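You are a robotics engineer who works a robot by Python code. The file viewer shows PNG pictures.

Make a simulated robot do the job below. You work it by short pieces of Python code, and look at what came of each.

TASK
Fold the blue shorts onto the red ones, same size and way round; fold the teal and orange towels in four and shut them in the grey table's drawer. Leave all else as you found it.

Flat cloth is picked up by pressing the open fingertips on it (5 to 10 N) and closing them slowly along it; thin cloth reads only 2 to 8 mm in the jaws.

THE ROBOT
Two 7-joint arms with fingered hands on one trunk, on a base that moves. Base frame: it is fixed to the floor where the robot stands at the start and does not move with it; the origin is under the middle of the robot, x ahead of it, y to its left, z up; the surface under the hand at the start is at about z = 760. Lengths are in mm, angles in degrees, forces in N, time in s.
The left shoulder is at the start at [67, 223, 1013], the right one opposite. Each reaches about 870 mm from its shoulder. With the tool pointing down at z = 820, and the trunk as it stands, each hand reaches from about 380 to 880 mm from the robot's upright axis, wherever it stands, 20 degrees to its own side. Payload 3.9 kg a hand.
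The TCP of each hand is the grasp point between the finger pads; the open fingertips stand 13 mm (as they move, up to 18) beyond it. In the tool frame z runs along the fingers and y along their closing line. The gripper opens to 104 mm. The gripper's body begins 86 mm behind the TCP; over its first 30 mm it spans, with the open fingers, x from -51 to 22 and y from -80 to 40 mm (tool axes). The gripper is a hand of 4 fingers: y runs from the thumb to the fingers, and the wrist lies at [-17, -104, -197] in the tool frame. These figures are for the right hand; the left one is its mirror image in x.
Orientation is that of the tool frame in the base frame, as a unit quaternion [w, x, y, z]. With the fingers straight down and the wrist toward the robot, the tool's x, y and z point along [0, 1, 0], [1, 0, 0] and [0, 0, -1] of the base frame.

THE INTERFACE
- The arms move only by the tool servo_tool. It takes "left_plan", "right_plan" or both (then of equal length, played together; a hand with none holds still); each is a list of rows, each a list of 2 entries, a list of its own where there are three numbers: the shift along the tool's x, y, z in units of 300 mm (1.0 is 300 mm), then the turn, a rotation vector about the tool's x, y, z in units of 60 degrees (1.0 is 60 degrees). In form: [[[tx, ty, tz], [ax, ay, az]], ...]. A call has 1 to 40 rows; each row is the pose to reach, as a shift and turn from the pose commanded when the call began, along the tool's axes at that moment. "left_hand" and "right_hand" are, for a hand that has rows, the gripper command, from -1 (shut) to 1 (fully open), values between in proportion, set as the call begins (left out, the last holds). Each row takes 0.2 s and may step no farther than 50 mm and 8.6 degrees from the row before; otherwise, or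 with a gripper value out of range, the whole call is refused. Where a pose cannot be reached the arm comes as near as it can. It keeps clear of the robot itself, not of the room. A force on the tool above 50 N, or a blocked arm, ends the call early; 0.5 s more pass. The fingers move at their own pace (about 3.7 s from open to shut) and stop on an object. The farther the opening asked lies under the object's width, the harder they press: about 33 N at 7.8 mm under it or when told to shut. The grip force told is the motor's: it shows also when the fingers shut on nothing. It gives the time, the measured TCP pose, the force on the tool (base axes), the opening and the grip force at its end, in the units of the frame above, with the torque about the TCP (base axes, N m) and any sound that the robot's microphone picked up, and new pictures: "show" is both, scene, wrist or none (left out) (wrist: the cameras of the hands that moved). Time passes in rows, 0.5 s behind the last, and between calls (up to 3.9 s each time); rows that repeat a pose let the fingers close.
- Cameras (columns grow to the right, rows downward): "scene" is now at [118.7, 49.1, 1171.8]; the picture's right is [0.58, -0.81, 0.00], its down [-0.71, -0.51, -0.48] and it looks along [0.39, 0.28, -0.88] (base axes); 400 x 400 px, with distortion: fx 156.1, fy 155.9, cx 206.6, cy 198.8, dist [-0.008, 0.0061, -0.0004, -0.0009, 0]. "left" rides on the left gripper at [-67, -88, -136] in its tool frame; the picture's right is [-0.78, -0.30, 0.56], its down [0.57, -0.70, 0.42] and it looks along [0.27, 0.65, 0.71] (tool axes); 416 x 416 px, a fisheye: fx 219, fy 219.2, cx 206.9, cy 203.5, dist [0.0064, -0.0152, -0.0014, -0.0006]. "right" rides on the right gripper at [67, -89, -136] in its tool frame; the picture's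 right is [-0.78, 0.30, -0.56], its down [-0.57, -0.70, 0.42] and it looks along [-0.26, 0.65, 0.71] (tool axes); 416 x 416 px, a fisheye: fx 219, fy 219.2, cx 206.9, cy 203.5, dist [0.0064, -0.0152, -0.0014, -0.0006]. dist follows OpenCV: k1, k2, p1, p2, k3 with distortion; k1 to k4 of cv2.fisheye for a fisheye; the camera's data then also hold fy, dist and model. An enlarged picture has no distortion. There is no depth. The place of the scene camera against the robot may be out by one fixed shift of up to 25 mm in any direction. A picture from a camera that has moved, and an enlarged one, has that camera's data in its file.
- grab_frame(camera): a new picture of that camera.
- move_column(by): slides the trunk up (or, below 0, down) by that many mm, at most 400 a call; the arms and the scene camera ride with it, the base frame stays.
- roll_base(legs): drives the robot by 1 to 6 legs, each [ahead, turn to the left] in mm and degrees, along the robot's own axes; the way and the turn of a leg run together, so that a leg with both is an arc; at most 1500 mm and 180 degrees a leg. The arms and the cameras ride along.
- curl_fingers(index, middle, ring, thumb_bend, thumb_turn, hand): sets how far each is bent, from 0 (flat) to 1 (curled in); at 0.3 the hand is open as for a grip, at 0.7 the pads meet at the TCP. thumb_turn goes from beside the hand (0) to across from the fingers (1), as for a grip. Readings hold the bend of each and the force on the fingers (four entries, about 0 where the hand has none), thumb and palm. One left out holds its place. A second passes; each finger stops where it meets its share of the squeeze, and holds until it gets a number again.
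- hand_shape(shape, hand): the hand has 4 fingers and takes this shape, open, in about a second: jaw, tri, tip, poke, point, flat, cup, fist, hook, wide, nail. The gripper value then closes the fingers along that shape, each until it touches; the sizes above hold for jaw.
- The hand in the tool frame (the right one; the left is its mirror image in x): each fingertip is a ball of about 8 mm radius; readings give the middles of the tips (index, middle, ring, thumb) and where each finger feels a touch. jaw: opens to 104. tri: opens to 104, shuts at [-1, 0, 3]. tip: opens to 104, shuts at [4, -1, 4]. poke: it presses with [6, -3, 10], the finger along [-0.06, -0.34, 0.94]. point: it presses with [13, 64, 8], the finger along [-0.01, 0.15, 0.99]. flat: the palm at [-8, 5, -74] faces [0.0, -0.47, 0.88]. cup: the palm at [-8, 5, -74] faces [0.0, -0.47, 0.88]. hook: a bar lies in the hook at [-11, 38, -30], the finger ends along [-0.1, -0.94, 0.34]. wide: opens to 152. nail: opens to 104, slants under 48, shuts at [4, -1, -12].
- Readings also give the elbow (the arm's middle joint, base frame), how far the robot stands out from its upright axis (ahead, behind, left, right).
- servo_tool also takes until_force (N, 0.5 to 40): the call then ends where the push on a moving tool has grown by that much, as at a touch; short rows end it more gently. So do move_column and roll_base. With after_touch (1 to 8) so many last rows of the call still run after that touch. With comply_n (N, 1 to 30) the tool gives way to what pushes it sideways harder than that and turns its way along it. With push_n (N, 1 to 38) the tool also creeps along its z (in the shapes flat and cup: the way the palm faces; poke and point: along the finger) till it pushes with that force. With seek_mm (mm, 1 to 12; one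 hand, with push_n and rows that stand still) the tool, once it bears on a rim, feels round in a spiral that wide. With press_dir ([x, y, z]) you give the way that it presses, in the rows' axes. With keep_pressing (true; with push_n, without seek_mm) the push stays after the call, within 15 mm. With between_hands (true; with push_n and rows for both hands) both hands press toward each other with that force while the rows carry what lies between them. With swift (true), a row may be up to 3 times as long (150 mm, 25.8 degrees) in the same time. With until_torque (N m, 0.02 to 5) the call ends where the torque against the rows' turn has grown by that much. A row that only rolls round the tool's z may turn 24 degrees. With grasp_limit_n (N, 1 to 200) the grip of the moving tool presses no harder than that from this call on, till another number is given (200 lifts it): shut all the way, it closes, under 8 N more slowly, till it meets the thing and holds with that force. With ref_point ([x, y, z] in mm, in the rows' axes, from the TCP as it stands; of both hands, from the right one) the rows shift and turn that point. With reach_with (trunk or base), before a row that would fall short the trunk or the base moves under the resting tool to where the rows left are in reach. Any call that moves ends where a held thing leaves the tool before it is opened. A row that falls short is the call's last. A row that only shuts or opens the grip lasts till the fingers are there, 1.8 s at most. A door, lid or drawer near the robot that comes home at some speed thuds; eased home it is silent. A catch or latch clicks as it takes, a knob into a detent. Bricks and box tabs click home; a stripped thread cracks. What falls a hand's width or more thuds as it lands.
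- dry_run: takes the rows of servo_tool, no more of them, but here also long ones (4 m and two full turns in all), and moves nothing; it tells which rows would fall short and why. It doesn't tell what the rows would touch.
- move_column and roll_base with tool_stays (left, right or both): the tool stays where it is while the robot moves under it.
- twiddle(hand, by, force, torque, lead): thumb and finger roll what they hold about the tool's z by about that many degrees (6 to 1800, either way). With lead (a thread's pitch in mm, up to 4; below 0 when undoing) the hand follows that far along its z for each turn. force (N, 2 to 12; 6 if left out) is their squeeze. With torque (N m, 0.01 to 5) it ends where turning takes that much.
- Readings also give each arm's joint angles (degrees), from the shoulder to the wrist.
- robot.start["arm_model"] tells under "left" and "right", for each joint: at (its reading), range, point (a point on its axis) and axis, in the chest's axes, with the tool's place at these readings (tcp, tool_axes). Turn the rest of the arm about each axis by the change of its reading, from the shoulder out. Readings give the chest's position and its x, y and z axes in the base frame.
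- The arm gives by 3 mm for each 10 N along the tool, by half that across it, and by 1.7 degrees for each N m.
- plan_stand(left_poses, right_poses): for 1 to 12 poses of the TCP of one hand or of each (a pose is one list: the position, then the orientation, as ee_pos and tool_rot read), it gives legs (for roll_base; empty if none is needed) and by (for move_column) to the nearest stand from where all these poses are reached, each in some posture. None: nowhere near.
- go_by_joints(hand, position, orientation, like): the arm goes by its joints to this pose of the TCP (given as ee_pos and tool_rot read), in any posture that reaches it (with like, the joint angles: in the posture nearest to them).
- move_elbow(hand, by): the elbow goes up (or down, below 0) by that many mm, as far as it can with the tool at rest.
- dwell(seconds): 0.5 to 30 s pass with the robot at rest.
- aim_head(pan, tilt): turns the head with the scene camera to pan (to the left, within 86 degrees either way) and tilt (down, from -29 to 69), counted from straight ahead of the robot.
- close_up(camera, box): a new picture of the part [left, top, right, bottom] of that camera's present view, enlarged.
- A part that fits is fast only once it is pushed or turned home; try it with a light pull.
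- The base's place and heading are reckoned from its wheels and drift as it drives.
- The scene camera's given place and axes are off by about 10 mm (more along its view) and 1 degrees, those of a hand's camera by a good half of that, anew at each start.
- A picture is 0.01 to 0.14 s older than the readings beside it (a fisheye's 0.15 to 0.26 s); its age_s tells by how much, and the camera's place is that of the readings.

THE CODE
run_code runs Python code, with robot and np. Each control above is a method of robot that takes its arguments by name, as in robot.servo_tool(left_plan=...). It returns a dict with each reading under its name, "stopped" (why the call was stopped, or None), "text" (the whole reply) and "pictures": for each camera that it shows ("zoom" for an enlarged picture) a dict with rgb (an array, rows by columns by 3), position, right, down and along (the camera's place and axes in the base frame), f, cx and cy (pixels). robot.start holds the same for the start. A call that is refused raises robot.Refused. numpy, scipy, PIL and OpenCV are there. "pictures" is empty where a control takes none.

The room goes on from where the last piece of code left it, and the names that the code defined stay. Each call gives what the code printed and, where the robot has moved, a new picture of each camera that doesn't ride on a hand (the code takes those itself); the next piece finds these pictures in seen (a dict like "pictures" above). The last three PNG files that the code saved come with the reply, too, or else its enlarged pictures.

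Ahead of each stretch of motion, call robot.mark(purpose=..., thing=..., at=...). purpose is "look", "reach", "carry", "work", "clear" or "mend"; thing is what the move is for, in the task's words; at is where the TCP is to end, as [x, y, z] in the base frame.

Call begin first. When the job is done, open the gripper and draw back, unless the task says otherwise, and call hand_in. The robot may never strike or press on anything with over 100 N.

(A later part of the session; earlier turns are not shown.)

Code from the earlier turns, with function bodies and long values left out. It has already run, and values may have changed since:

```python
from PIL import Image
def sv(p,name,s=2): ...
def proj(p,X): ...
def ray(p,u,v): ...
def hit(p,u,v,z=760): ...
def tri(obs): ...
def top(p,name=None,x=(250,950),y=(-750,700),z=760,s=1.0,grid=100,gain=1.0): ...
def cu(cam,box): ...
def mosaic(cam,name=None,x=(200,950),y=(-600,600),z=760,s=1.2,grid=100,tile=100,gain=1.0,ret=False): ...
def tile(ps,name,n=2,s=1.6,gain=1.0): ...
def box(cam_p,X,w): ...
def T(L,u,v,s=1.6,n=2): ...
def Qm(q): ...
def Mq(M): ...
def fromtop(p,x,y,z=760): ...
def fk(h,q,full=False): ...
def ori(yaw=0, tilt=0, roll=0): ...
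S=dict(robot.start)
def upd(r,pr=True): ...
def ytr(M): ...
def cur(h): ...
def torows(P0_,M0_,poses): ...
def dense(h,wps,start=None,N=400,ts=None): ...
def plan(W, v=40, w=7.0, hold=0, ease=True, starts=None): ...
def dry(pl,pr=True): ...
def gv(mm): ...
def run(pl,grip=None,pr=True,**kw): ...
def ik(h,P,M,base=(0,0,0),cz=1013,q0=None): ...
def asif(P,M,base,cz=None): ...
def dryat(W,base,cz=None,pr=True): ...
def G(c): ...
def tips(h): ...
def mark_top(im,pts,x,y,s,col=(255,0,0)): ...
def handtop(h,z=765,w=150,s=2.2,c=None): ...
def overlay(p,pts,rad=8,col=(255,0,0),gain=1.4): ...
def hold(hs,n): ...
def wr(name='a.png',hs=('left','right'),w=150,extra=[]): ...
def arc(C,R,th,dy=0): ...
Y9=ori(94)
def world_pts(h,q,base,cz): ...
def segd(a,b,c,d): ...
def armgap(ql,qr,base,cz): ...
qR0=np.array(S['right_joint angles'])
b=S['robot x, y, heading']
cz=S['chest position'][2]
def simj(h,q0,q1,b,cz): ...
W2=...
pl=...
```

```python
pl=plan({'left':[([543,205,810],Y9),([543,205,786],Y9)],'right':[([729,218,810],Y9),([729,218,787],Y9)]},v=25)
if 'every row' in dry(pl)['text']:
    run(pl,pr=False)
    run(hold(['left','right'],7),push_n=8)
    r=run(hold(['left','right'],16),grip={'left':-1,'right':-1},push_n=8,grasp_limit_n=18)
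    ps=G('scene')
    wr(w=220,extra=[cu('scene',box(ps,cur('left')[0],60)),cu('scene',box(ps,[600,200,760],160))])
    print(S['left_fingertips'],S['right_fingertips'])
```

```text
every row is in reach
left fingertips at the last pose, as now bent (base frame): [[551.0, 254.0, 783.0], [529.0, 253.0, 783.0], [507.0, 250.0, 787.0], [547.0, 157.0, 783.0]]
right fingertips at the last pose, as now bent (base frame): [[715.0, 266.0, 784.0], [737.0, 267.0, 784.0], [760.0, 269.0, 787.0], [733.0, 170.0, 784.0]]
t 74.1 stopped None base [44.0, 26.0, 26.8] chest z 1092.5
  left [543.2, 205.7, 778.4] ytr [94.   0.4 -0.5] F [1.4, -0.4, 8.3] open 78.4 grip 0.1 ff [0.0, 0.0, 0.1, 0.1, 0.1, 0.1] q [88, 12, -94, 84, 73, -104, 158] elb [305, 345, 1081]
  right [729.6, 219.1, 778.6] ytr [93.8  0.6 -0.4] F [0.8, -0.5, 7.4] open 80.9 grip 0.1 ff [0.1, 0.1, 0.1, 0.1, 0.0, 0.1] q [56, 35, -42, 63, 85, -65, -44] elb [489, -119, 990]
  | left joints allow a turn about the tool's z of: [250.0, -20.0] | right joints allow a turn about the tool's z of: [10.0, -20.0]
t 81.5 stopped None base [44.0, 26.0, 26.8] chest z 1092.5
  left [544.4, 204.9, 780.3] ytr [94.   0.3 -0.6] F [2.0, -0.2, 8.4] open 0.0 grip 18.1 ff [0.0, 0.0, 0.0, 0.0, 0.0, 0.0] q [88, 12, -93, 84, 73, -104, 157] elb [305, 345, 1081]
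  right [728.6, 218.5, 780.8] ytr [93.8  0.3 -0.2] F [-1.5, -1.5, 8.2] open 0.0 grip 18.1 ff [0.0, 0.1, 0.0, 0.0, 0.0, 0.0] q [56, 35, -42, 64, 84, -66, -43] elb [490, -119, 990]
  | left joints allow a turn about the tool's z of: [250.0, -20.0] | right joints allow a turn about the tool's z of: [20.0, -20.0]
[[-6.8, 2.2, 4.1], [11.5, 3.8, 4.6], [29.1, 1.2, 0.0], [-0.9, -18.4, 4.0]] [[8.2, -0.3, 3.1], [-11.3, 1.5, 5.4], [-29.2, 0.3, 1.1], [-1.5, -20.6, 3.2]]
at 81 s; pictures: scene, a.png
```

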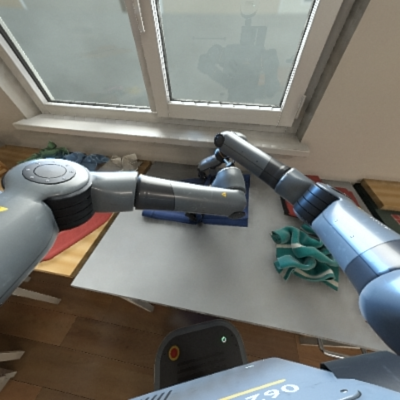

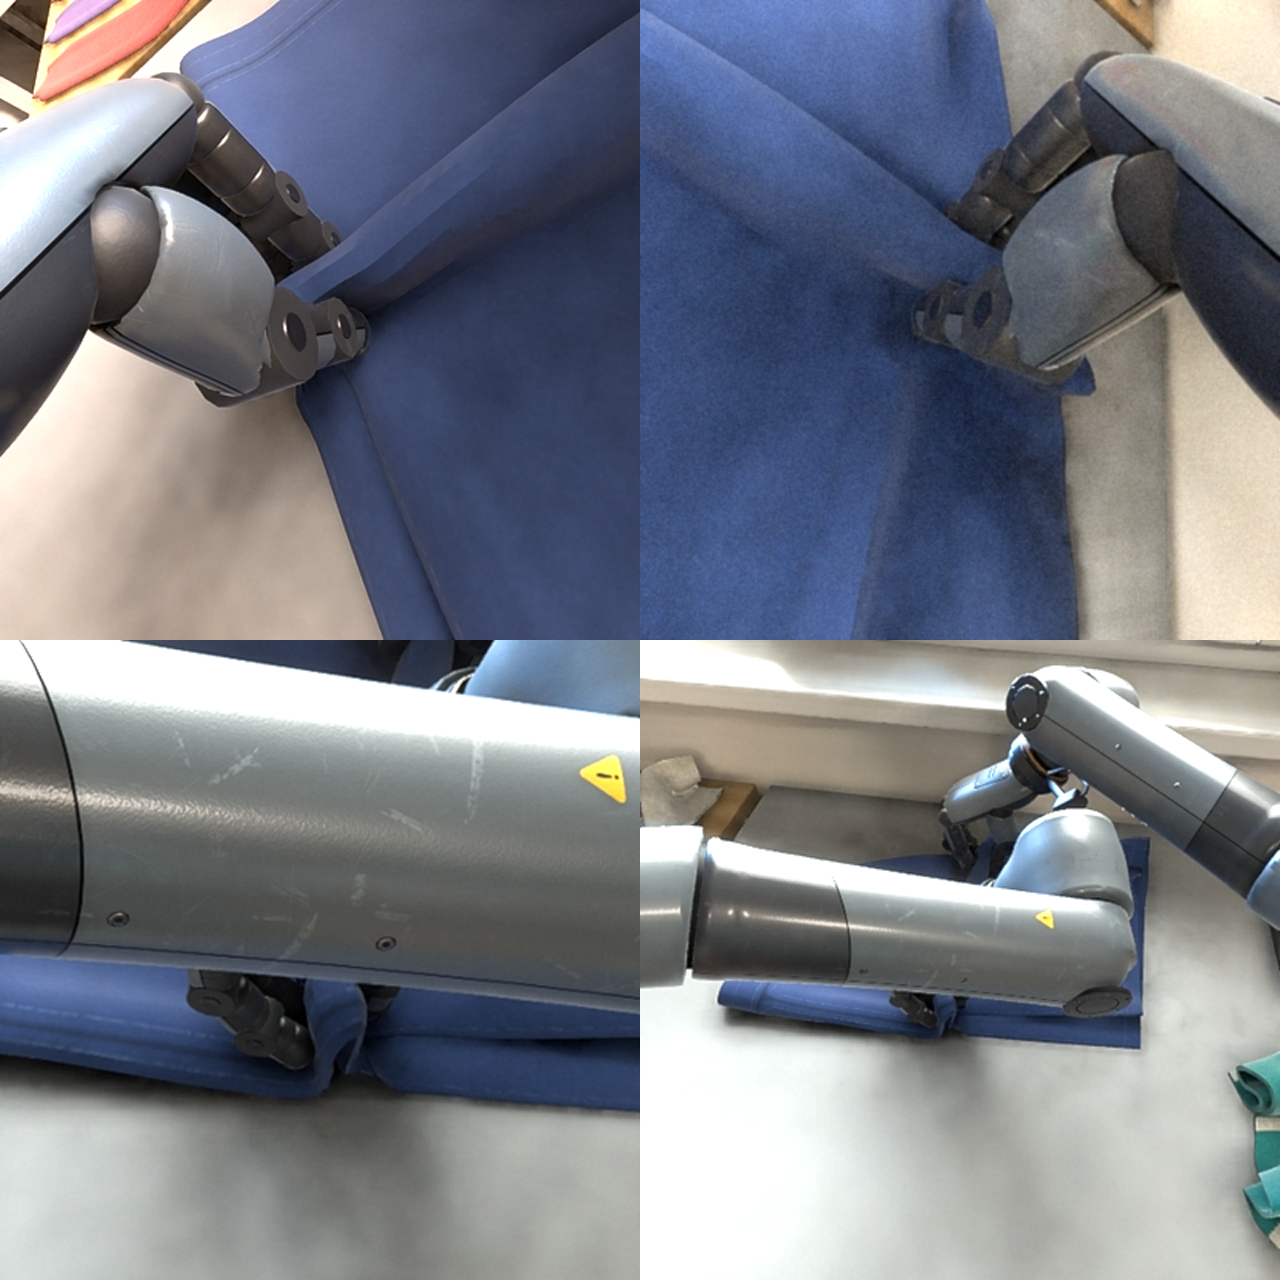

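```python
robot.mark(purpose='carry',thing='blue shorts onto the red ones',at=[655,-190,800])
pl=plan({'left':[([543,205,850],Y9)],'right':[([729,218,850],Y9)]},v=20)
if 'every row' in dry(pl)['text']:
    run(pl)
    ps=G('scene')
    wr(w=300,extra=[cu('scene',box(ps,cur('left')[0],100)),cu('scene',box(ps,[600,200,760],160))])
```

```text
every row is in reach
left fingertips at the last pose, as now bent (base frame): [[549.0, 208.0, 842.0], [531.0, 209.0, 841.0], [514.0, 205.0, 845.0], [544.0, 188.0, 842.0]]
right fingertips at the last pose, as now bent (base frame): [[723.0, 218.0, 842.0], [741.0, 221.0, 840.0], [759.0, 221.0, 844.0], [732.0, 197.0, 842.0]]
t 82.8 stopped None base [44.0, 26.0, 26.8] chest z 1093.5
  left [543.4, 205.6, 845.9] ytr [93.9  0.1  0.1] F [3.1, 0.2, -0.3] open 0.0 grip 18.1 ff [0.0, 0.0, 0.0, 0.0, 0.1, 0.0] q [100, 16, -95, 89, 86, -102, 157] elb [304, 345, 1150]
  right [729.3, 218.7, 845.3] ytr [94.2  0.2  0.2] F [-3.0, 0.2, -0.4] open 0.0 grip 17.9 ff [0.0, 0.0, 0.0, 0.0, 0.1, 0.0] q [60, 39, -40, 68, 86, -71, -39] elb [498, -126, 1014]
  | left joints allow a turn about the tool's z of: [130.0, -20.0] | right joints allow a turn about the tool's z of: [10.0, -20.0]
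at 83 s; pictures: scene, a.png
```

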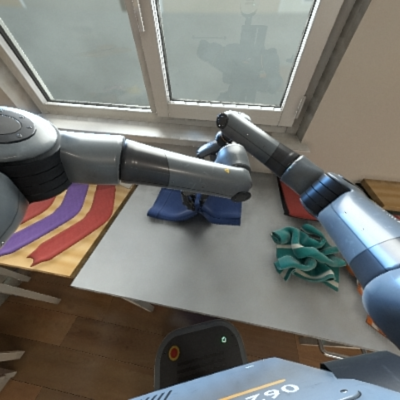

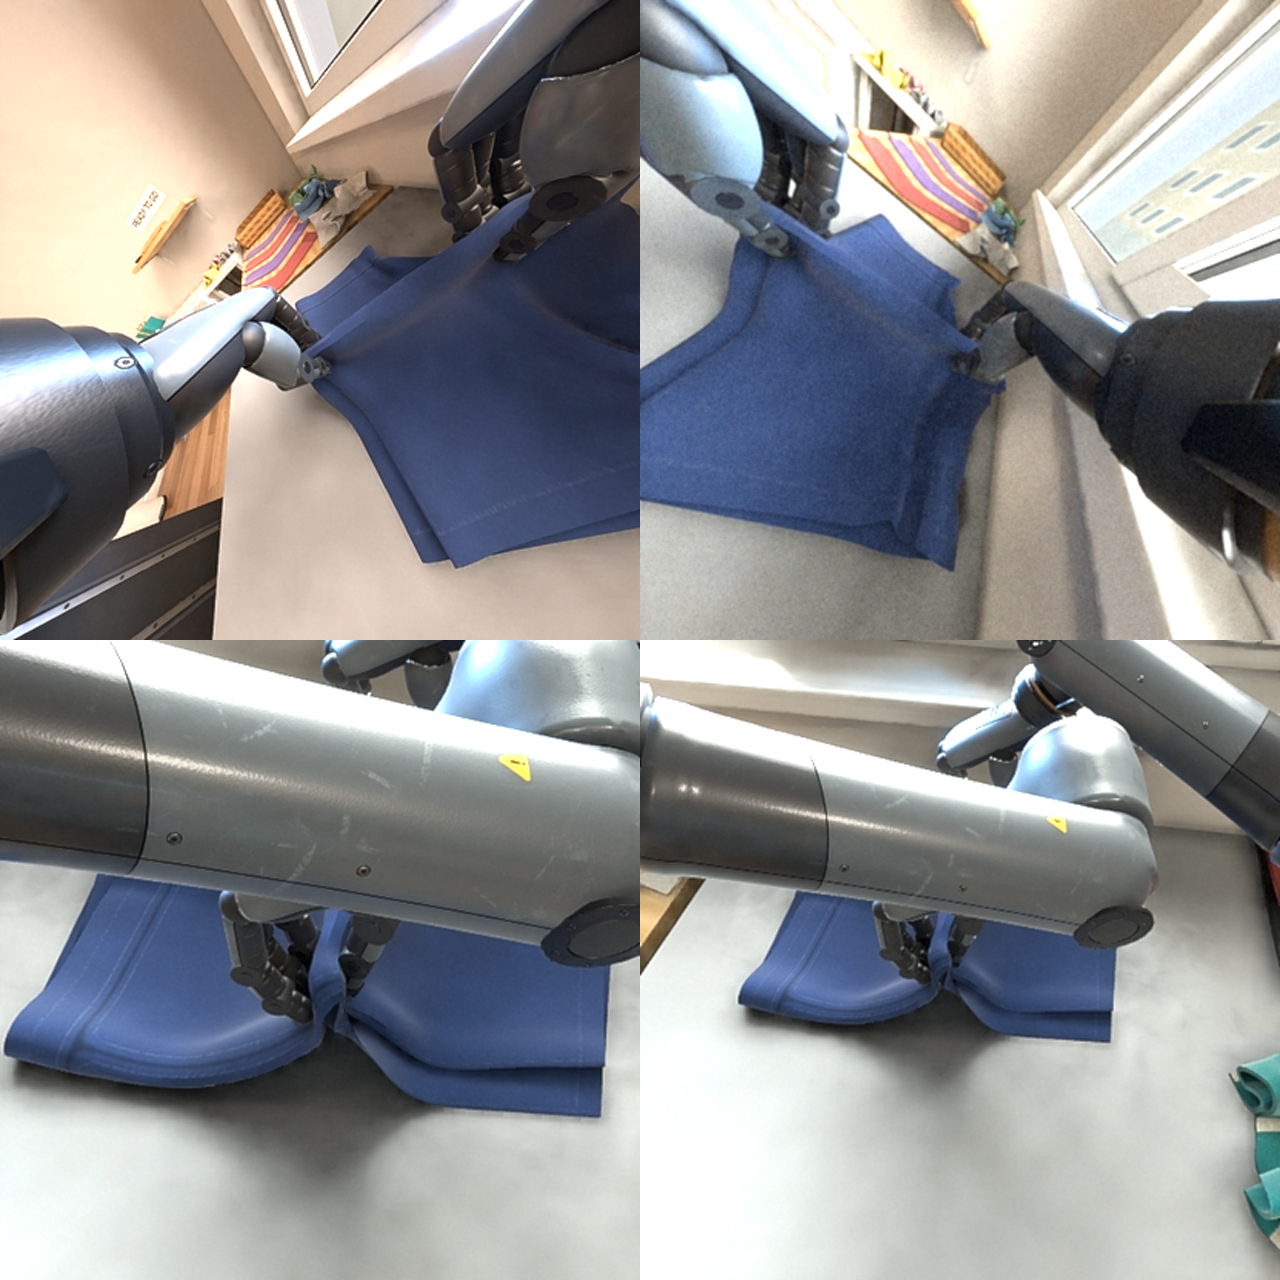

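```python
upd(robot.move_column(by=125))
def pair(C,yaw,sep,tilt=0):
    d=np.array([-np.sin(np.radians(yaw)),np.cos(np.radians(yaw)),0])*sep/2; M=ori(yaw,tilt)
    return (np.asarray(C,float)+d,M),(np.asarray(C,float)-d,M)
def pairs(L):
    o=[pair(*a) for a in L]; return {'left':[a[0] for a in o],'right':[a[1] for a in o]}
SEP=183
pl=plan(pairs([([636,212,1005],90,SEP),([645,213,1045],76,SEP),([660,216,1068],61,SEP),([680,220,1075],46,SEP)]),v=28,w=6)
if 'every row' in dry(pl)['text']:
    run(pl)
    upd(robot.aim_head(pan=-5,tilt=42),False)
    ps=G('scene')
    wr(w=300,extra=[cu('scene',box(ps,[660,215,930],140))])
    W3=pairs([([700,-260,1070],4,SEP,5),([850,-258,1040],4,SEP,30),([760,-266,900],4,SEP,30),([655,-275,800],4,SEP,20)])
    for base in [(44,26,-12),(44,26,-15),(44,26,-20),(64,26,-15)]:
        dryat(W3,base,1218); dryat(W3,base,1150)
```

```text
t 84.9 stopped None base [44.0, 26.0, 26.8] chest z 1218.9
  left [543.9, 206.2, 969.6] ytr [93.9  0.1  0.2] F [2.9, 0.4, -1.0] open 0.0 grip 17.7 ff [0.1, 0.0, 0.0, 0.1, 0.0, 0.0] q [100, 16, -95, 89, 86, -102, 157] elb [304, 345, 1275]
  right [729.9, 218.7, 967.6] ytr [94.2  0.2  0.3] F [-3.3, 0.1, -0.9] open 0.0 grip 17.7 ff [0.0, 0.0, 0.0, 0.1, 0.0, 0.1] q [60, 39, -40, 68, 86, -71, -39] elb [498, -127, 1139]
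every row is in reach
left fingertips at the last pose, as now bent (base frame): [[620.0, 281.0, 1072.0], [607.0, 293.0, 1071.0], [593.0, 304.0, 1075.0], [601.0, 271.0, 1072.0]]
right fingertips at the last pose, as now bent (base frame): [[741.0, 161.0, 1075.0], [755.0, 150.0, 1073.0], [767.0, 137.0, 1077.0], [732.0, 142.0, 1075.0]]
t 88.7 stopped None base [44.0, 26.0, 26.8] chest z 1218.7
  left [613.7, 283.7, 1075.3] ytr [46.  -0.3  0. ] F [0.8, -0.7, -1.2] open 0.0 grip 18.2 ff [0.1, 0.0, 0.0, 0.0, 0.1, 0.1] q [105, 38, -95, 98, 71, -79, 105] elb [249, 426, 1333]
  right [746.1, 156.9, 1077.3] ytr [46.2 -0.3 -0.1] F [-1.0, 1.1, -1.1] open 0.0 grip 17.9 ff [0.1, 0.0, 0.1, 0.0, 0.1, 0.0] q [56, 55, -38, 96, 62, -74, 24] elb [496, -205, 1165]
  | left joints allow a turn about the tool's z of: [150.0, -40.0] | right joints allow a turn about the tool's z of: [20.0, -80.0]
(44, 26, -12) 1218 every row is in reach
(44, 26, -12) 1150 every row is in reach
(44, 26, -15) 1218 every row is in reach
(44, 26, -15) 1150 every row is in reach
(44, 26, -20) 1218 every row is in reach
(44, 26, -20) 1150 every row is in reach
(64, 26, -15) 1218 every row is in reach
(64, 26, -15) 1150 every row is in reach
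at 90 s; pictures: scene, a.png
```

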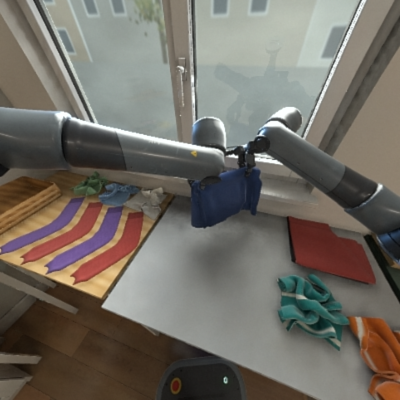

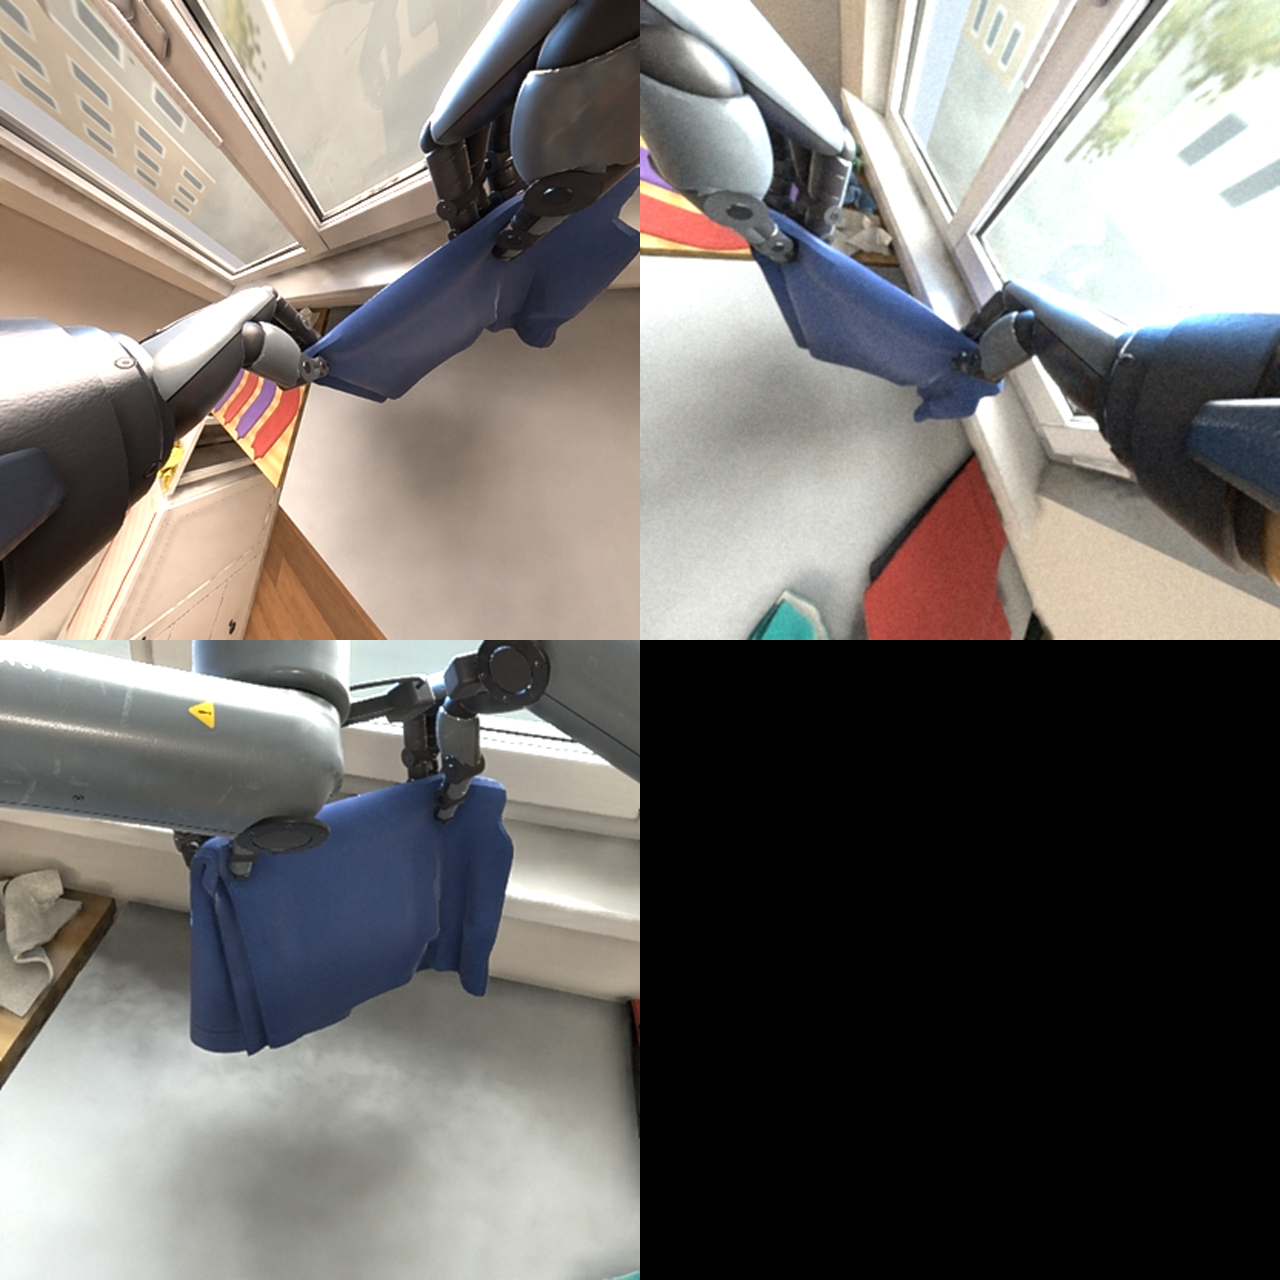

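```python
upd(robot.roll_base(legs=[[0,-41]]))
ps=G('scene'); pL=G('left'); pR=G('right')
C_=(cur('left')[0]+cur('right')[0])/2
tile([cu('scene',box(ps,C_-[0,0,130],140))],'a.png',n=1,s=2,gain=1.4)
_=mosaic('left','b.png',x=(500,1000),y=(-520,20),gain=1.3,s=1.4,tile=140,z=778,grid=50)
_=mosaic('right','c.png',x=(500,1000),y=(-520,20),gain=1.3,s=1.4,tile=140,z=778,grid=50)
```

```text
t 93.3 stopped None base [41.9, 24.0, -15.3] chest z 1218.8
  left [639.6, -160.7, 1075.8] ytr [ 4.2 -0.3  0. ] F [-0.1, -1.4, -1.4] open 0.0 grip 18.2 ff [0.0, 0.1, 0.0, 0.0, 0.0, 0.0] q [105, 38, -94, 98, 71, -79, 105] elb [463, 189, 1333]
  right [654.5, -343.4, 1078.0] ytr [ 4.4 -0.2 -0.2] F [0.1, 1.7, -1.0] open 0.0 grip 18.2 ff [0.0, 0.0, 0.0, 0.1, 0.0, 0.0] q [56, 54, -38, 95, 62, -74, 24] elb [227, -446, 1165]
at 94 s; pictures: scene, a.png, b.png, c.png
```

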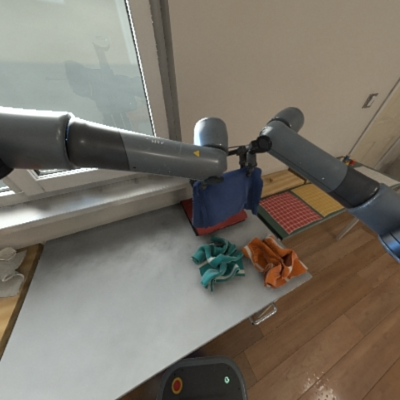

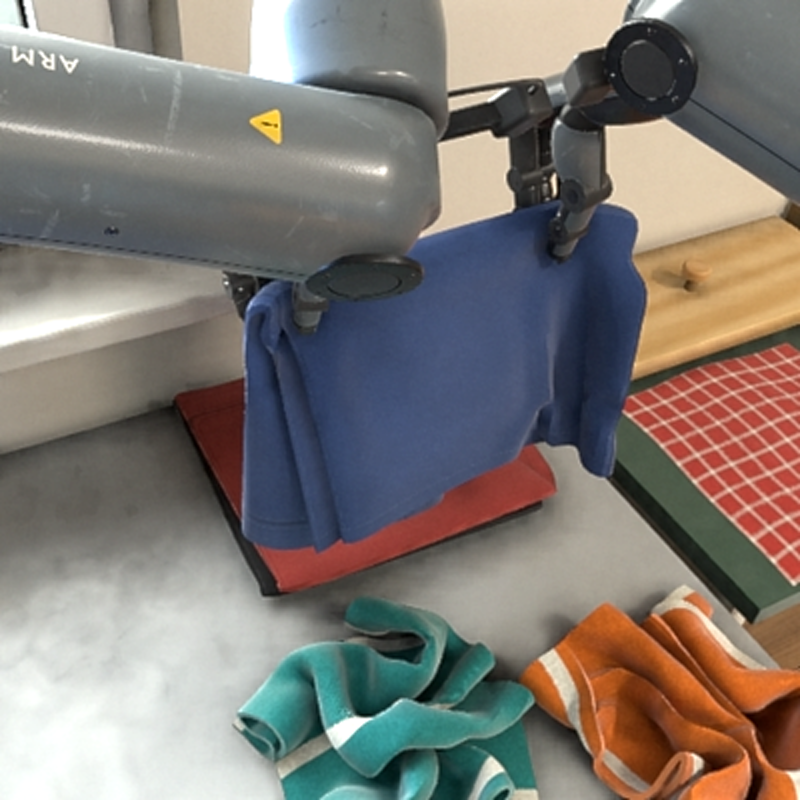

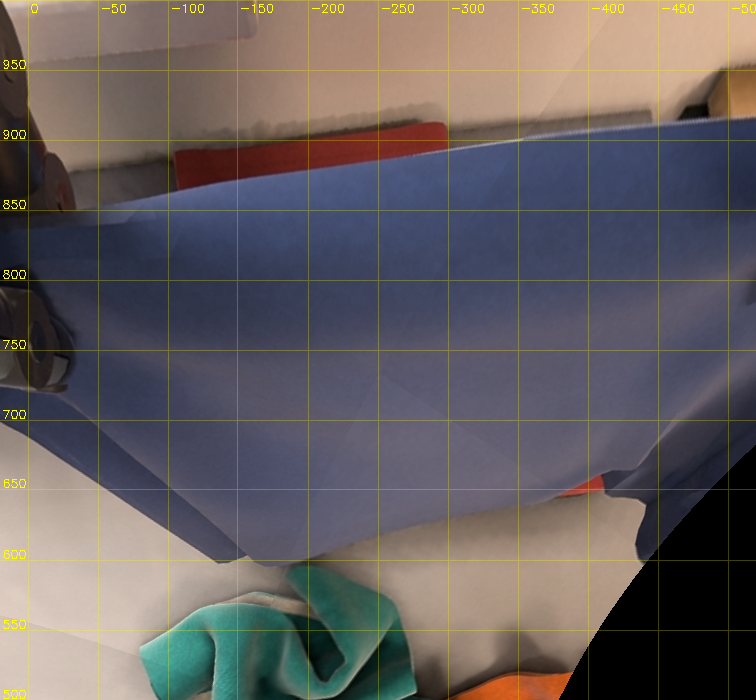

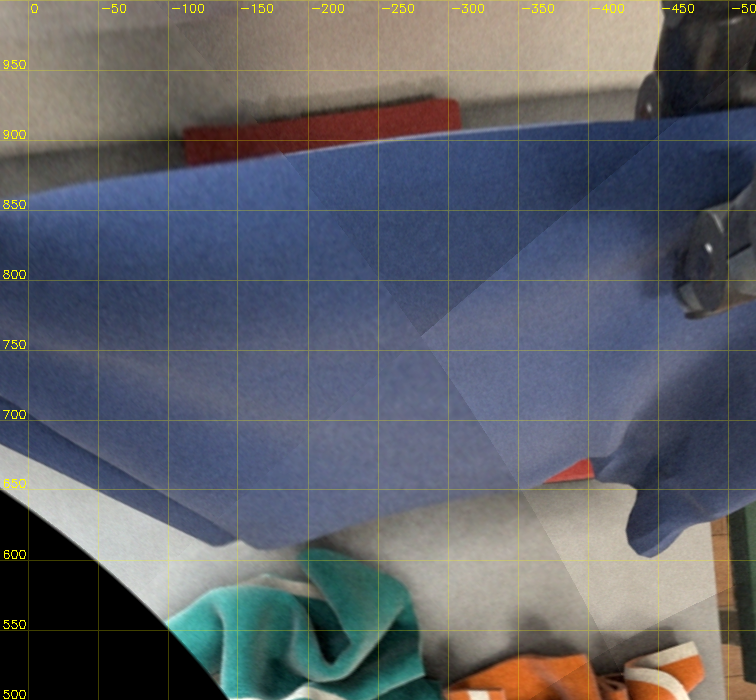

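```python
pl=plan(pairs([([740,-256,1055],5,SEP,14),([815,-261,1022],5.5,SEP,28),([868,-264,1014],5.5,SEP,34)]),v=28,w=6)
pl2=plan(pairs([([740,-256,1055],5,SEP,14),([815,-261,1022],5.5,SEP,28),([868,-264,1014],5.5,SEP,34),([850,-266,990],5.5,SEP,34),([775,-274,905],5.5,SEP,32),([688,-283,803],5.5,SEP,28)]),v=40,w=6)
if 'every row' in dry(pl2)['text']:
    run(pl,until_force=None) if False else run(pl)
    ps=G('scene'); pL=G('left'); pR=G('right')
    tile([cu('scene',box(ps,[860,-230,880],90)),cu('scene',box(ps,[880,-150,800],45)),cu('left',box(pL,[860,-200,800],300)),cu('right',box(pR,[880,-330,800],300))],'a.png',gain=1.4)
```

```text
right hand would fall short: row 7 (row 7: the arm is stretched; short by 4.0 mm and 0.0 degrees; another posture of the arm reaches the last pose; with reach_with the robot looks for a place from which the rows are in reach)
left fingertips at the last pose, as now bent (base frame): [[686.0, -199.0, 802.0], [684.0, -181.0, 800.0], [678.0, -163.0, 803.0], [667.0, -195.0, 792.0]]
right fingertips at the last pose, as now bent (base frame): [[697.0, -367.0, 801.0], [701.0, -385.0, 800.0], [701.0, -404.0, 803.0], [681.0, -378.0, 792.0]]
at 94 s; pictures: scene
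```

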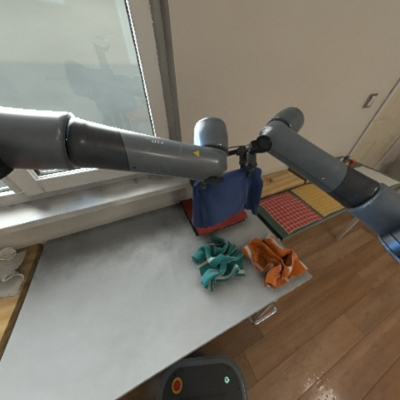

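```python
run(plan(pairs([([790,-260,1075],5.5,SEP,24)]),v=32,w=6),pr=False)
upd(robot.move_column(by=-55),False)
pl=plan(pairs([([865,-264,1014],5.5,SEP,35)]),v=22,w=5)
if 'every row' in dry(pl)['text']:
    run(pl)
    ps=G('scene'); pL=G('left'); pR=G('right')
    tile([cu('scene',box(ps,[860,-230,880],90)),cu('scene',box(ps,[880,-150,800],45)),cu('left',box(pL,[860,-200,800],300)),cu('right',box(pR,[880,-330,800],300))],'a.png',gain=1.4)
```

```text
every row is in reach
left fingertips at the last pose, as now bent (base frame): [[863.0, -179.0, 1013.0], [861.0, -161.0, 1011.0], [855.0, -144.0, 1014.0], [846.0, -175.0, 1001.0]]
right fingertips at the last pose, as now bent (base frame): [[876.0, -348.0, 1011.0], [880.0, -366.0, 1011.0], [879.0, -385.0, 1014.0], [861.0, -358.0, 1000.0]]
t 100.0 stopped None base [41.9, 24.0, -15.3] chest z 1164.0
  left [856.1, -172.5, 1013.8] ytr [ 5.6 34.9 -0.1] F [-0.3, -0.3, -0.7] open 0.0 grip 17.9 ff [0.0, 0.1, 0.0, 0.0, 0.0, 0.1] q [96, 17, -112, 52, 38, -61, 110] elb [458, 104, 1195]
  right [873.9, -354.8, 1014.2] ytr [ 5.4 35.4  0.1] F [-0.1, 0.9, -0.5] open 0.0 grip 18.2 ff [0.1, 0.0, 0.0, 0.0, 0.1, 0.1] q [70, 26, -42, 39, 63, -21, -4] elb [330, -327, 1112]
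  | left joints allow a turn about the tool's z of: [70.0, -20.0] | right joints allow a turn about the tool's z of: [0.0, 0.0]
at 102 s; pictures: scene, a.png
```

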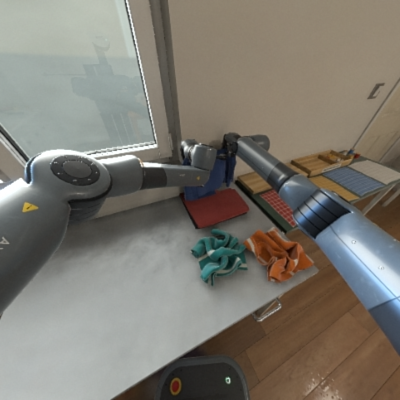

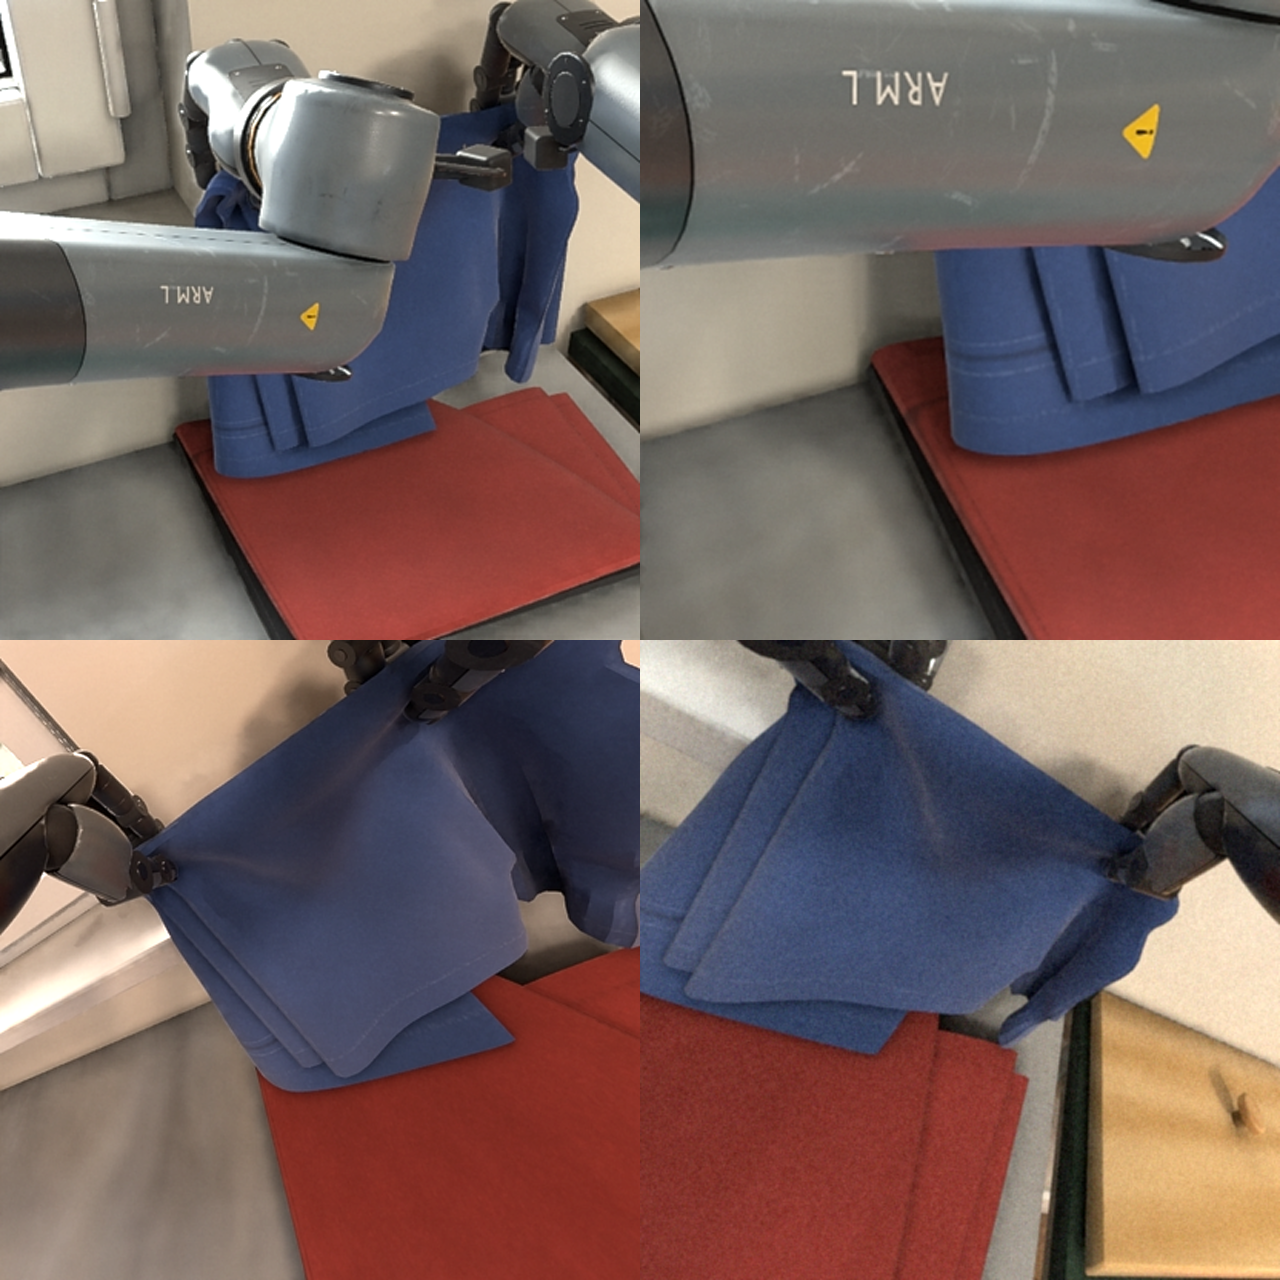

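```python
ps=G('scene'); pL=G('left'); pR=G('right')
E=[cu('scene',box(ps,[850,-230,800],70)),cu('left',box(pL,[850,-130,800],130)),cu('left',box(pL,[850,-290,800],200)),cu('right',box(pR,[850,-260,800],220))]
tile(E,'a.png',gain=1.5)
print(S['left_ee_pos'],S['right_ee_pos'])
```

```text
[856.1, -172.5, 1013.8] [873.9, -354.8, 1014.2]
at 102 s; pictures: a.png
```

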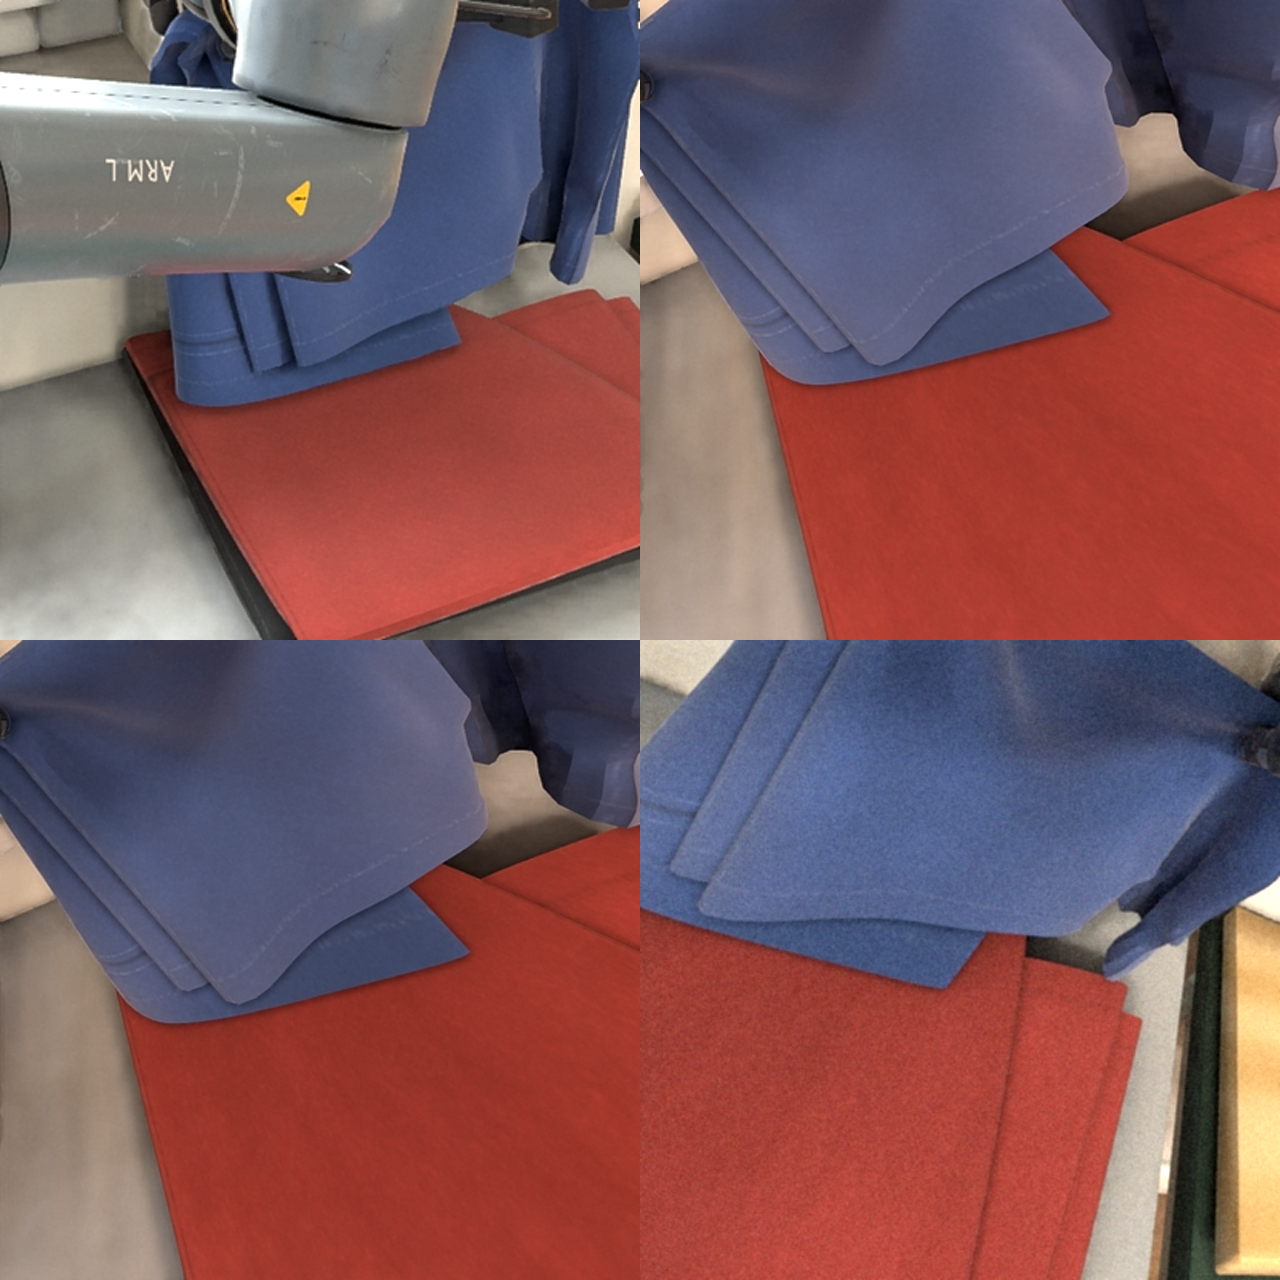

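```python
print('waist right',tri([T(E,461,344),T(E,1110,315),T(E,947,988)]))
print('waist left',tri([T(E,195,405),T(E,812,385)]))
print('hem inner a',tri([T(E,300,366),T(E,877,365),T(E,703,914)]))
print('hem inner b',tri([T(E,255,372),T(E,825,352),T(E,672,870)]))
print('hem outer',tri([T(E,568,283),T(E,1110,978)]))
print('red hem corner',tri([T(E,595,290),T(E,1125,984)]),'red notch',tri([T(E,492,320),T(E,1122,238),T(E,1026,957)]))
print('red waist left',hit(*T(E,128,340),780))
```

```text
waist right (array([ 822.6, -299.5,  786.2]), [12.983985731235206, 7.012782062705796, 7.964607702458697])
waist left (array([ 811.2, -141.7,  788.5]), [2.7088739156409627, 2.708873915640659])
hem inner a (array([ 806.6, -196.4,  812.6]), [7.464532417732676, 6.415907031883265, 5.59923626761178])
hem inner b (array([ 814.2, -171.1,  810.5]), [7.970970980647613, 6.228656926078505, 6.2211780726918535])
hem outer (array([ 857.3, -391.2,  782.7]), [12.01031835607537, 12.010318356075201])
red hem corner (array([ 864.4, -412. ,  766.1]), [15.934353866875613, 15.93435386687558]) red notch (array([ 851.3, -330.4,  775.8]), [16.226183406845873, 6.506778573585632, 10.135198744027306])
red waist left [ 896.3 -117.8  780. ]
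at 102 s; pictures: none, as the robot has not moved
```

```python
pl=plan(pairs([([870,-263,1030],5.5,SEP,37),([878,-262,1038],5.5,SEP,39)]),v=10,w=3,hold=2)
if 'every row' in dry(pl)['text']:
    run(pl)
    ps=G('scene'); pL=G('left'); pR=G('right')
    E=[cu('scene',box(ps,[850,-230,800],70)),cu('left',box(pL,[850,-130,800],170)),cu('scene',box(ps,[870,-270,950],110)),cu('right',box(pR,[850,-260,800],240))]
    tile(E,'a.png',gain=1.5)
```

```text
every row is in reach
left fingertips at the last pose, as now bent (base frame): [[877.0, -177.0, 1037.0], [874.0, -160.0, 1036.0], [869.0, -142.0, 1038.0], [860.0, -173.0, 1025.0]]
right fingertips at the last pose, as now bent (base frame): [[889.0, -346.0, 1035.0], [893.0, -364.0, 1035.0], [892.0, -383.0, 1038.0], [875.0, -357.0, 1023.0]]
t 103.6 stopped None base [41.9, 24.0, -15.3] chest z 1163.1
  left [869.5, -171.3, 1037.7] ytr [ 5.4 39.1  0.1] F [-0.4, -0.2, -0.9] open 0.0 grip 18.7 ff [0.0, 0.0, 0.0, 0.0, 0.0, 0.1] q [97, 16, -114, 50, 37, -60, 111] elb [456, 99, 1200]
  right [887.1, -353.4, 1036.8] ytr [ 5.1 38.8  0.3] F [-0.4, 0.9, -0.6] open 0.0 grip 18.2 ff [0.1, 0.0, 0.0, 0.0, 0.0, 0.0] q [74, 24, -41, 33, 70, -19, -12] elb [340, -314, 1127]
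  | left joints allow a turn about the tool's z of: [70.0, -20.0] | right joints allow a turn about the tool's z of: [0.0, 0.0]
at 105 s; pictures: scene, a.png
```

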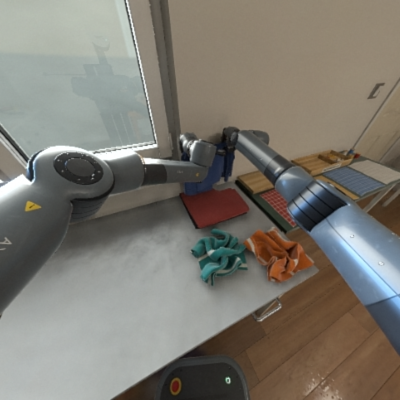

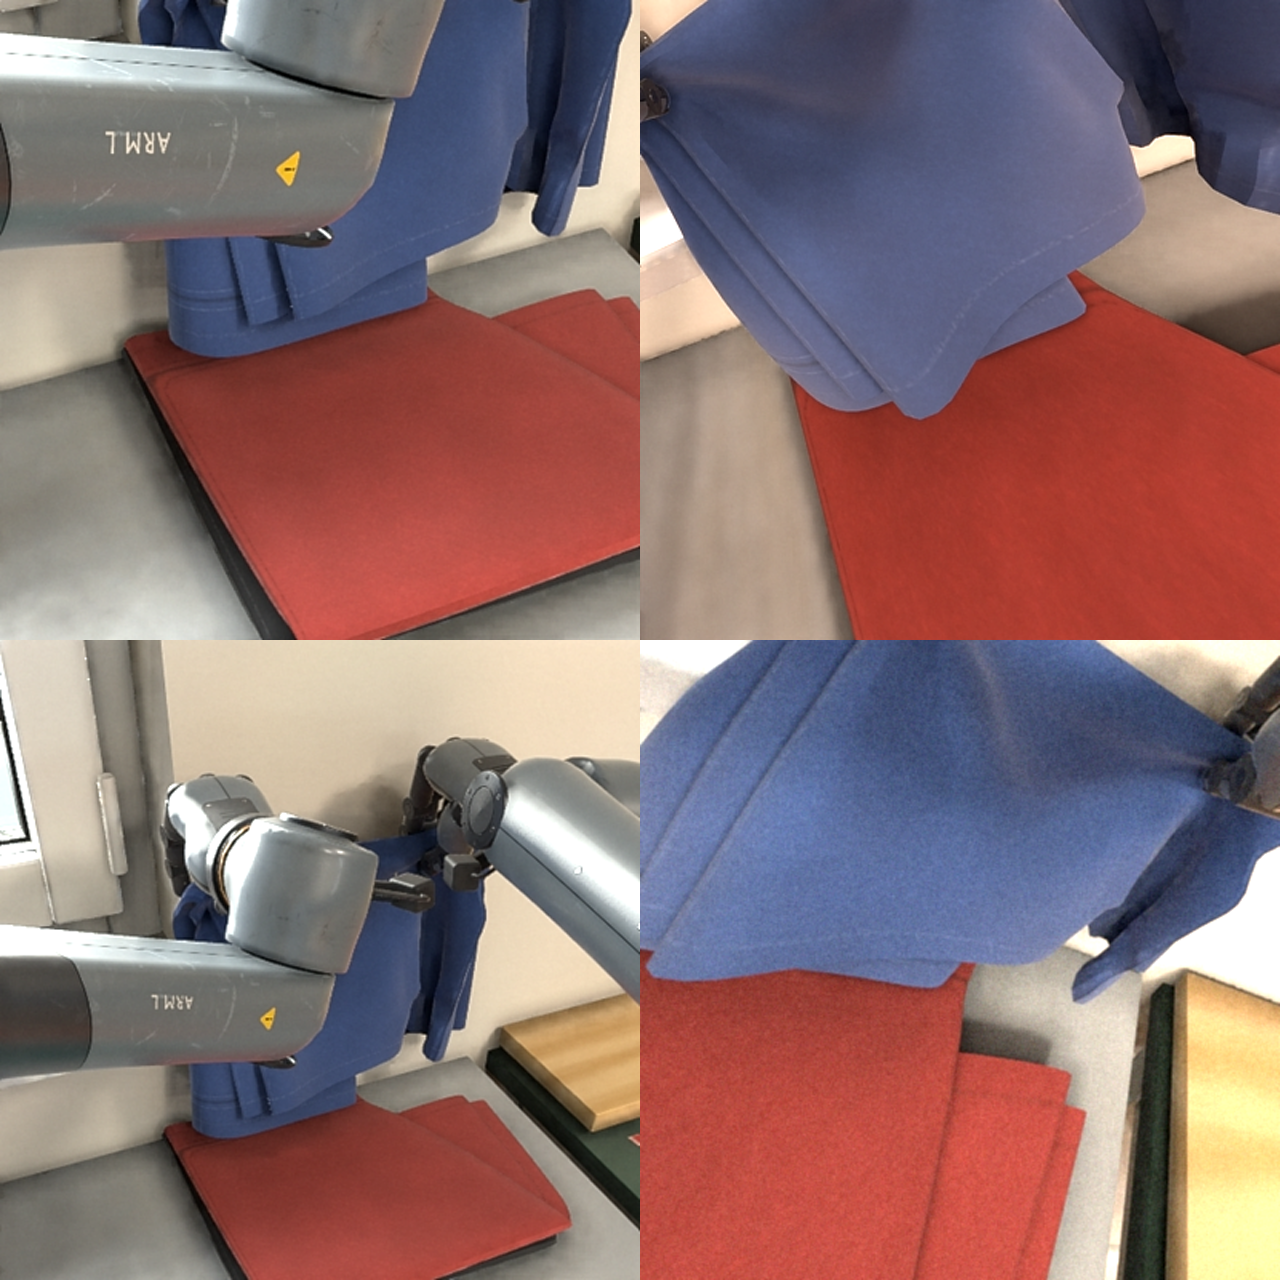

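```python
print('waist right',tri([T(E,427,301),T(E,1085,312),T(E,942,987)]),tri([T(E,1085,312),T(E,942,987)]))
print('waist left',tri([T(E,200,355),T(E,850,410)]))
print('red notch',tri([T(E,492,320),T(E,1245,354),T(E,960,1053)]),tri([T(E,1245,354),T(E,960,1053)]))
```

```text
waist right (array([ 865.9, -292.8,  791.5]), [14.473286791601886, 8.538131649122771, 9.011080888697734]) (array([ 884.3, -287.7,  763.4]), [4.4325451038558334, 4.432545103855501])
waist left (array([ 833.1, -151.1,  807.8]), [1.2246732037325905, 1.2246732037325312])
red notch (array([ 852.8, -331.5,  773.1]), [15.790060404255675, 6.296132308304655, 10.592288077301253]) (array([ 852.9, -323.3,  783.1]), [3.5769379067189493, 3.5769379067187823])
at 105 s; pictures: none, as the robot has not moved
```

```python
pl=plan(pairs([([872,-262,1020],5.5,SEP,38),([852,-264,996],5.5,SEP,37),([770,-272,915],5.5,SEP,34),([690,-280,840],5.5,SEP,30),([655,-284,812],5.5,SEP,28)]),v=24,w=4)
if 'every row' in dry(pl)['text']:
    run(pl)
    ps=G('scene'); pL=G('left'); pR=G('right')
    E=[cu('scene',box(ps,[780,-250,790],85)),cu('left',box(pL,[780,-230,790],260)),cu('scene',box(ps,[650,-250,800],110)),cu('right',box(pR,[780,-300,790],260))]
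    tile(E,'a.png',gain=1.5)
```

```text
every row is in reach
left fingertips at the last pose, as now bent (base frame): [[653.0, -198.0, 810.0], [650.0, -181.0, 810.0], [645.0, -163.0, 812.0], [634.0, -194.0, 802.0]]
right fingertips at the last pose, as now bent (base frame): [[666.0, -369.0, 810.0], [671.0, -386.0, 808.0], [669.0, -406.0, 812.0], [650.0, -379.0, 801.0]]
t 108.8 stopped None base [42.0, 24.0, -15.3] chest z 1164.6
  left [647.8, -191.0, 816.9] ytr [ 5.3 28.4  0.2] F [4.0, -0.4, 6.9] open 0.0 grip 17.7 ff [0.0, 0.1, 0.0, 0.0, 0.0, 0.1] q [85, 12, -116, 79, 30, -84, 134] elb [452, 100, 1131]
  right [665.2, -374.2, 818.2] ytr [ 6.1 29.1 -0.5] F [3.1, 1.4, 6.9] open 0.0 grip 17.9 ff [0.1, 0.0, 0.0, 0.0, 0.0, 0.0] q [21, 41, -32, 88, 28, -21, 19] elb [132, -405, 963]
  | left joints allow a turn about the tool's z of: [170.0, -50.0] | right joints allow a turn about the tool's z of: [10.0, -20.0]
at 109 s; pictures: scene, a.png
```

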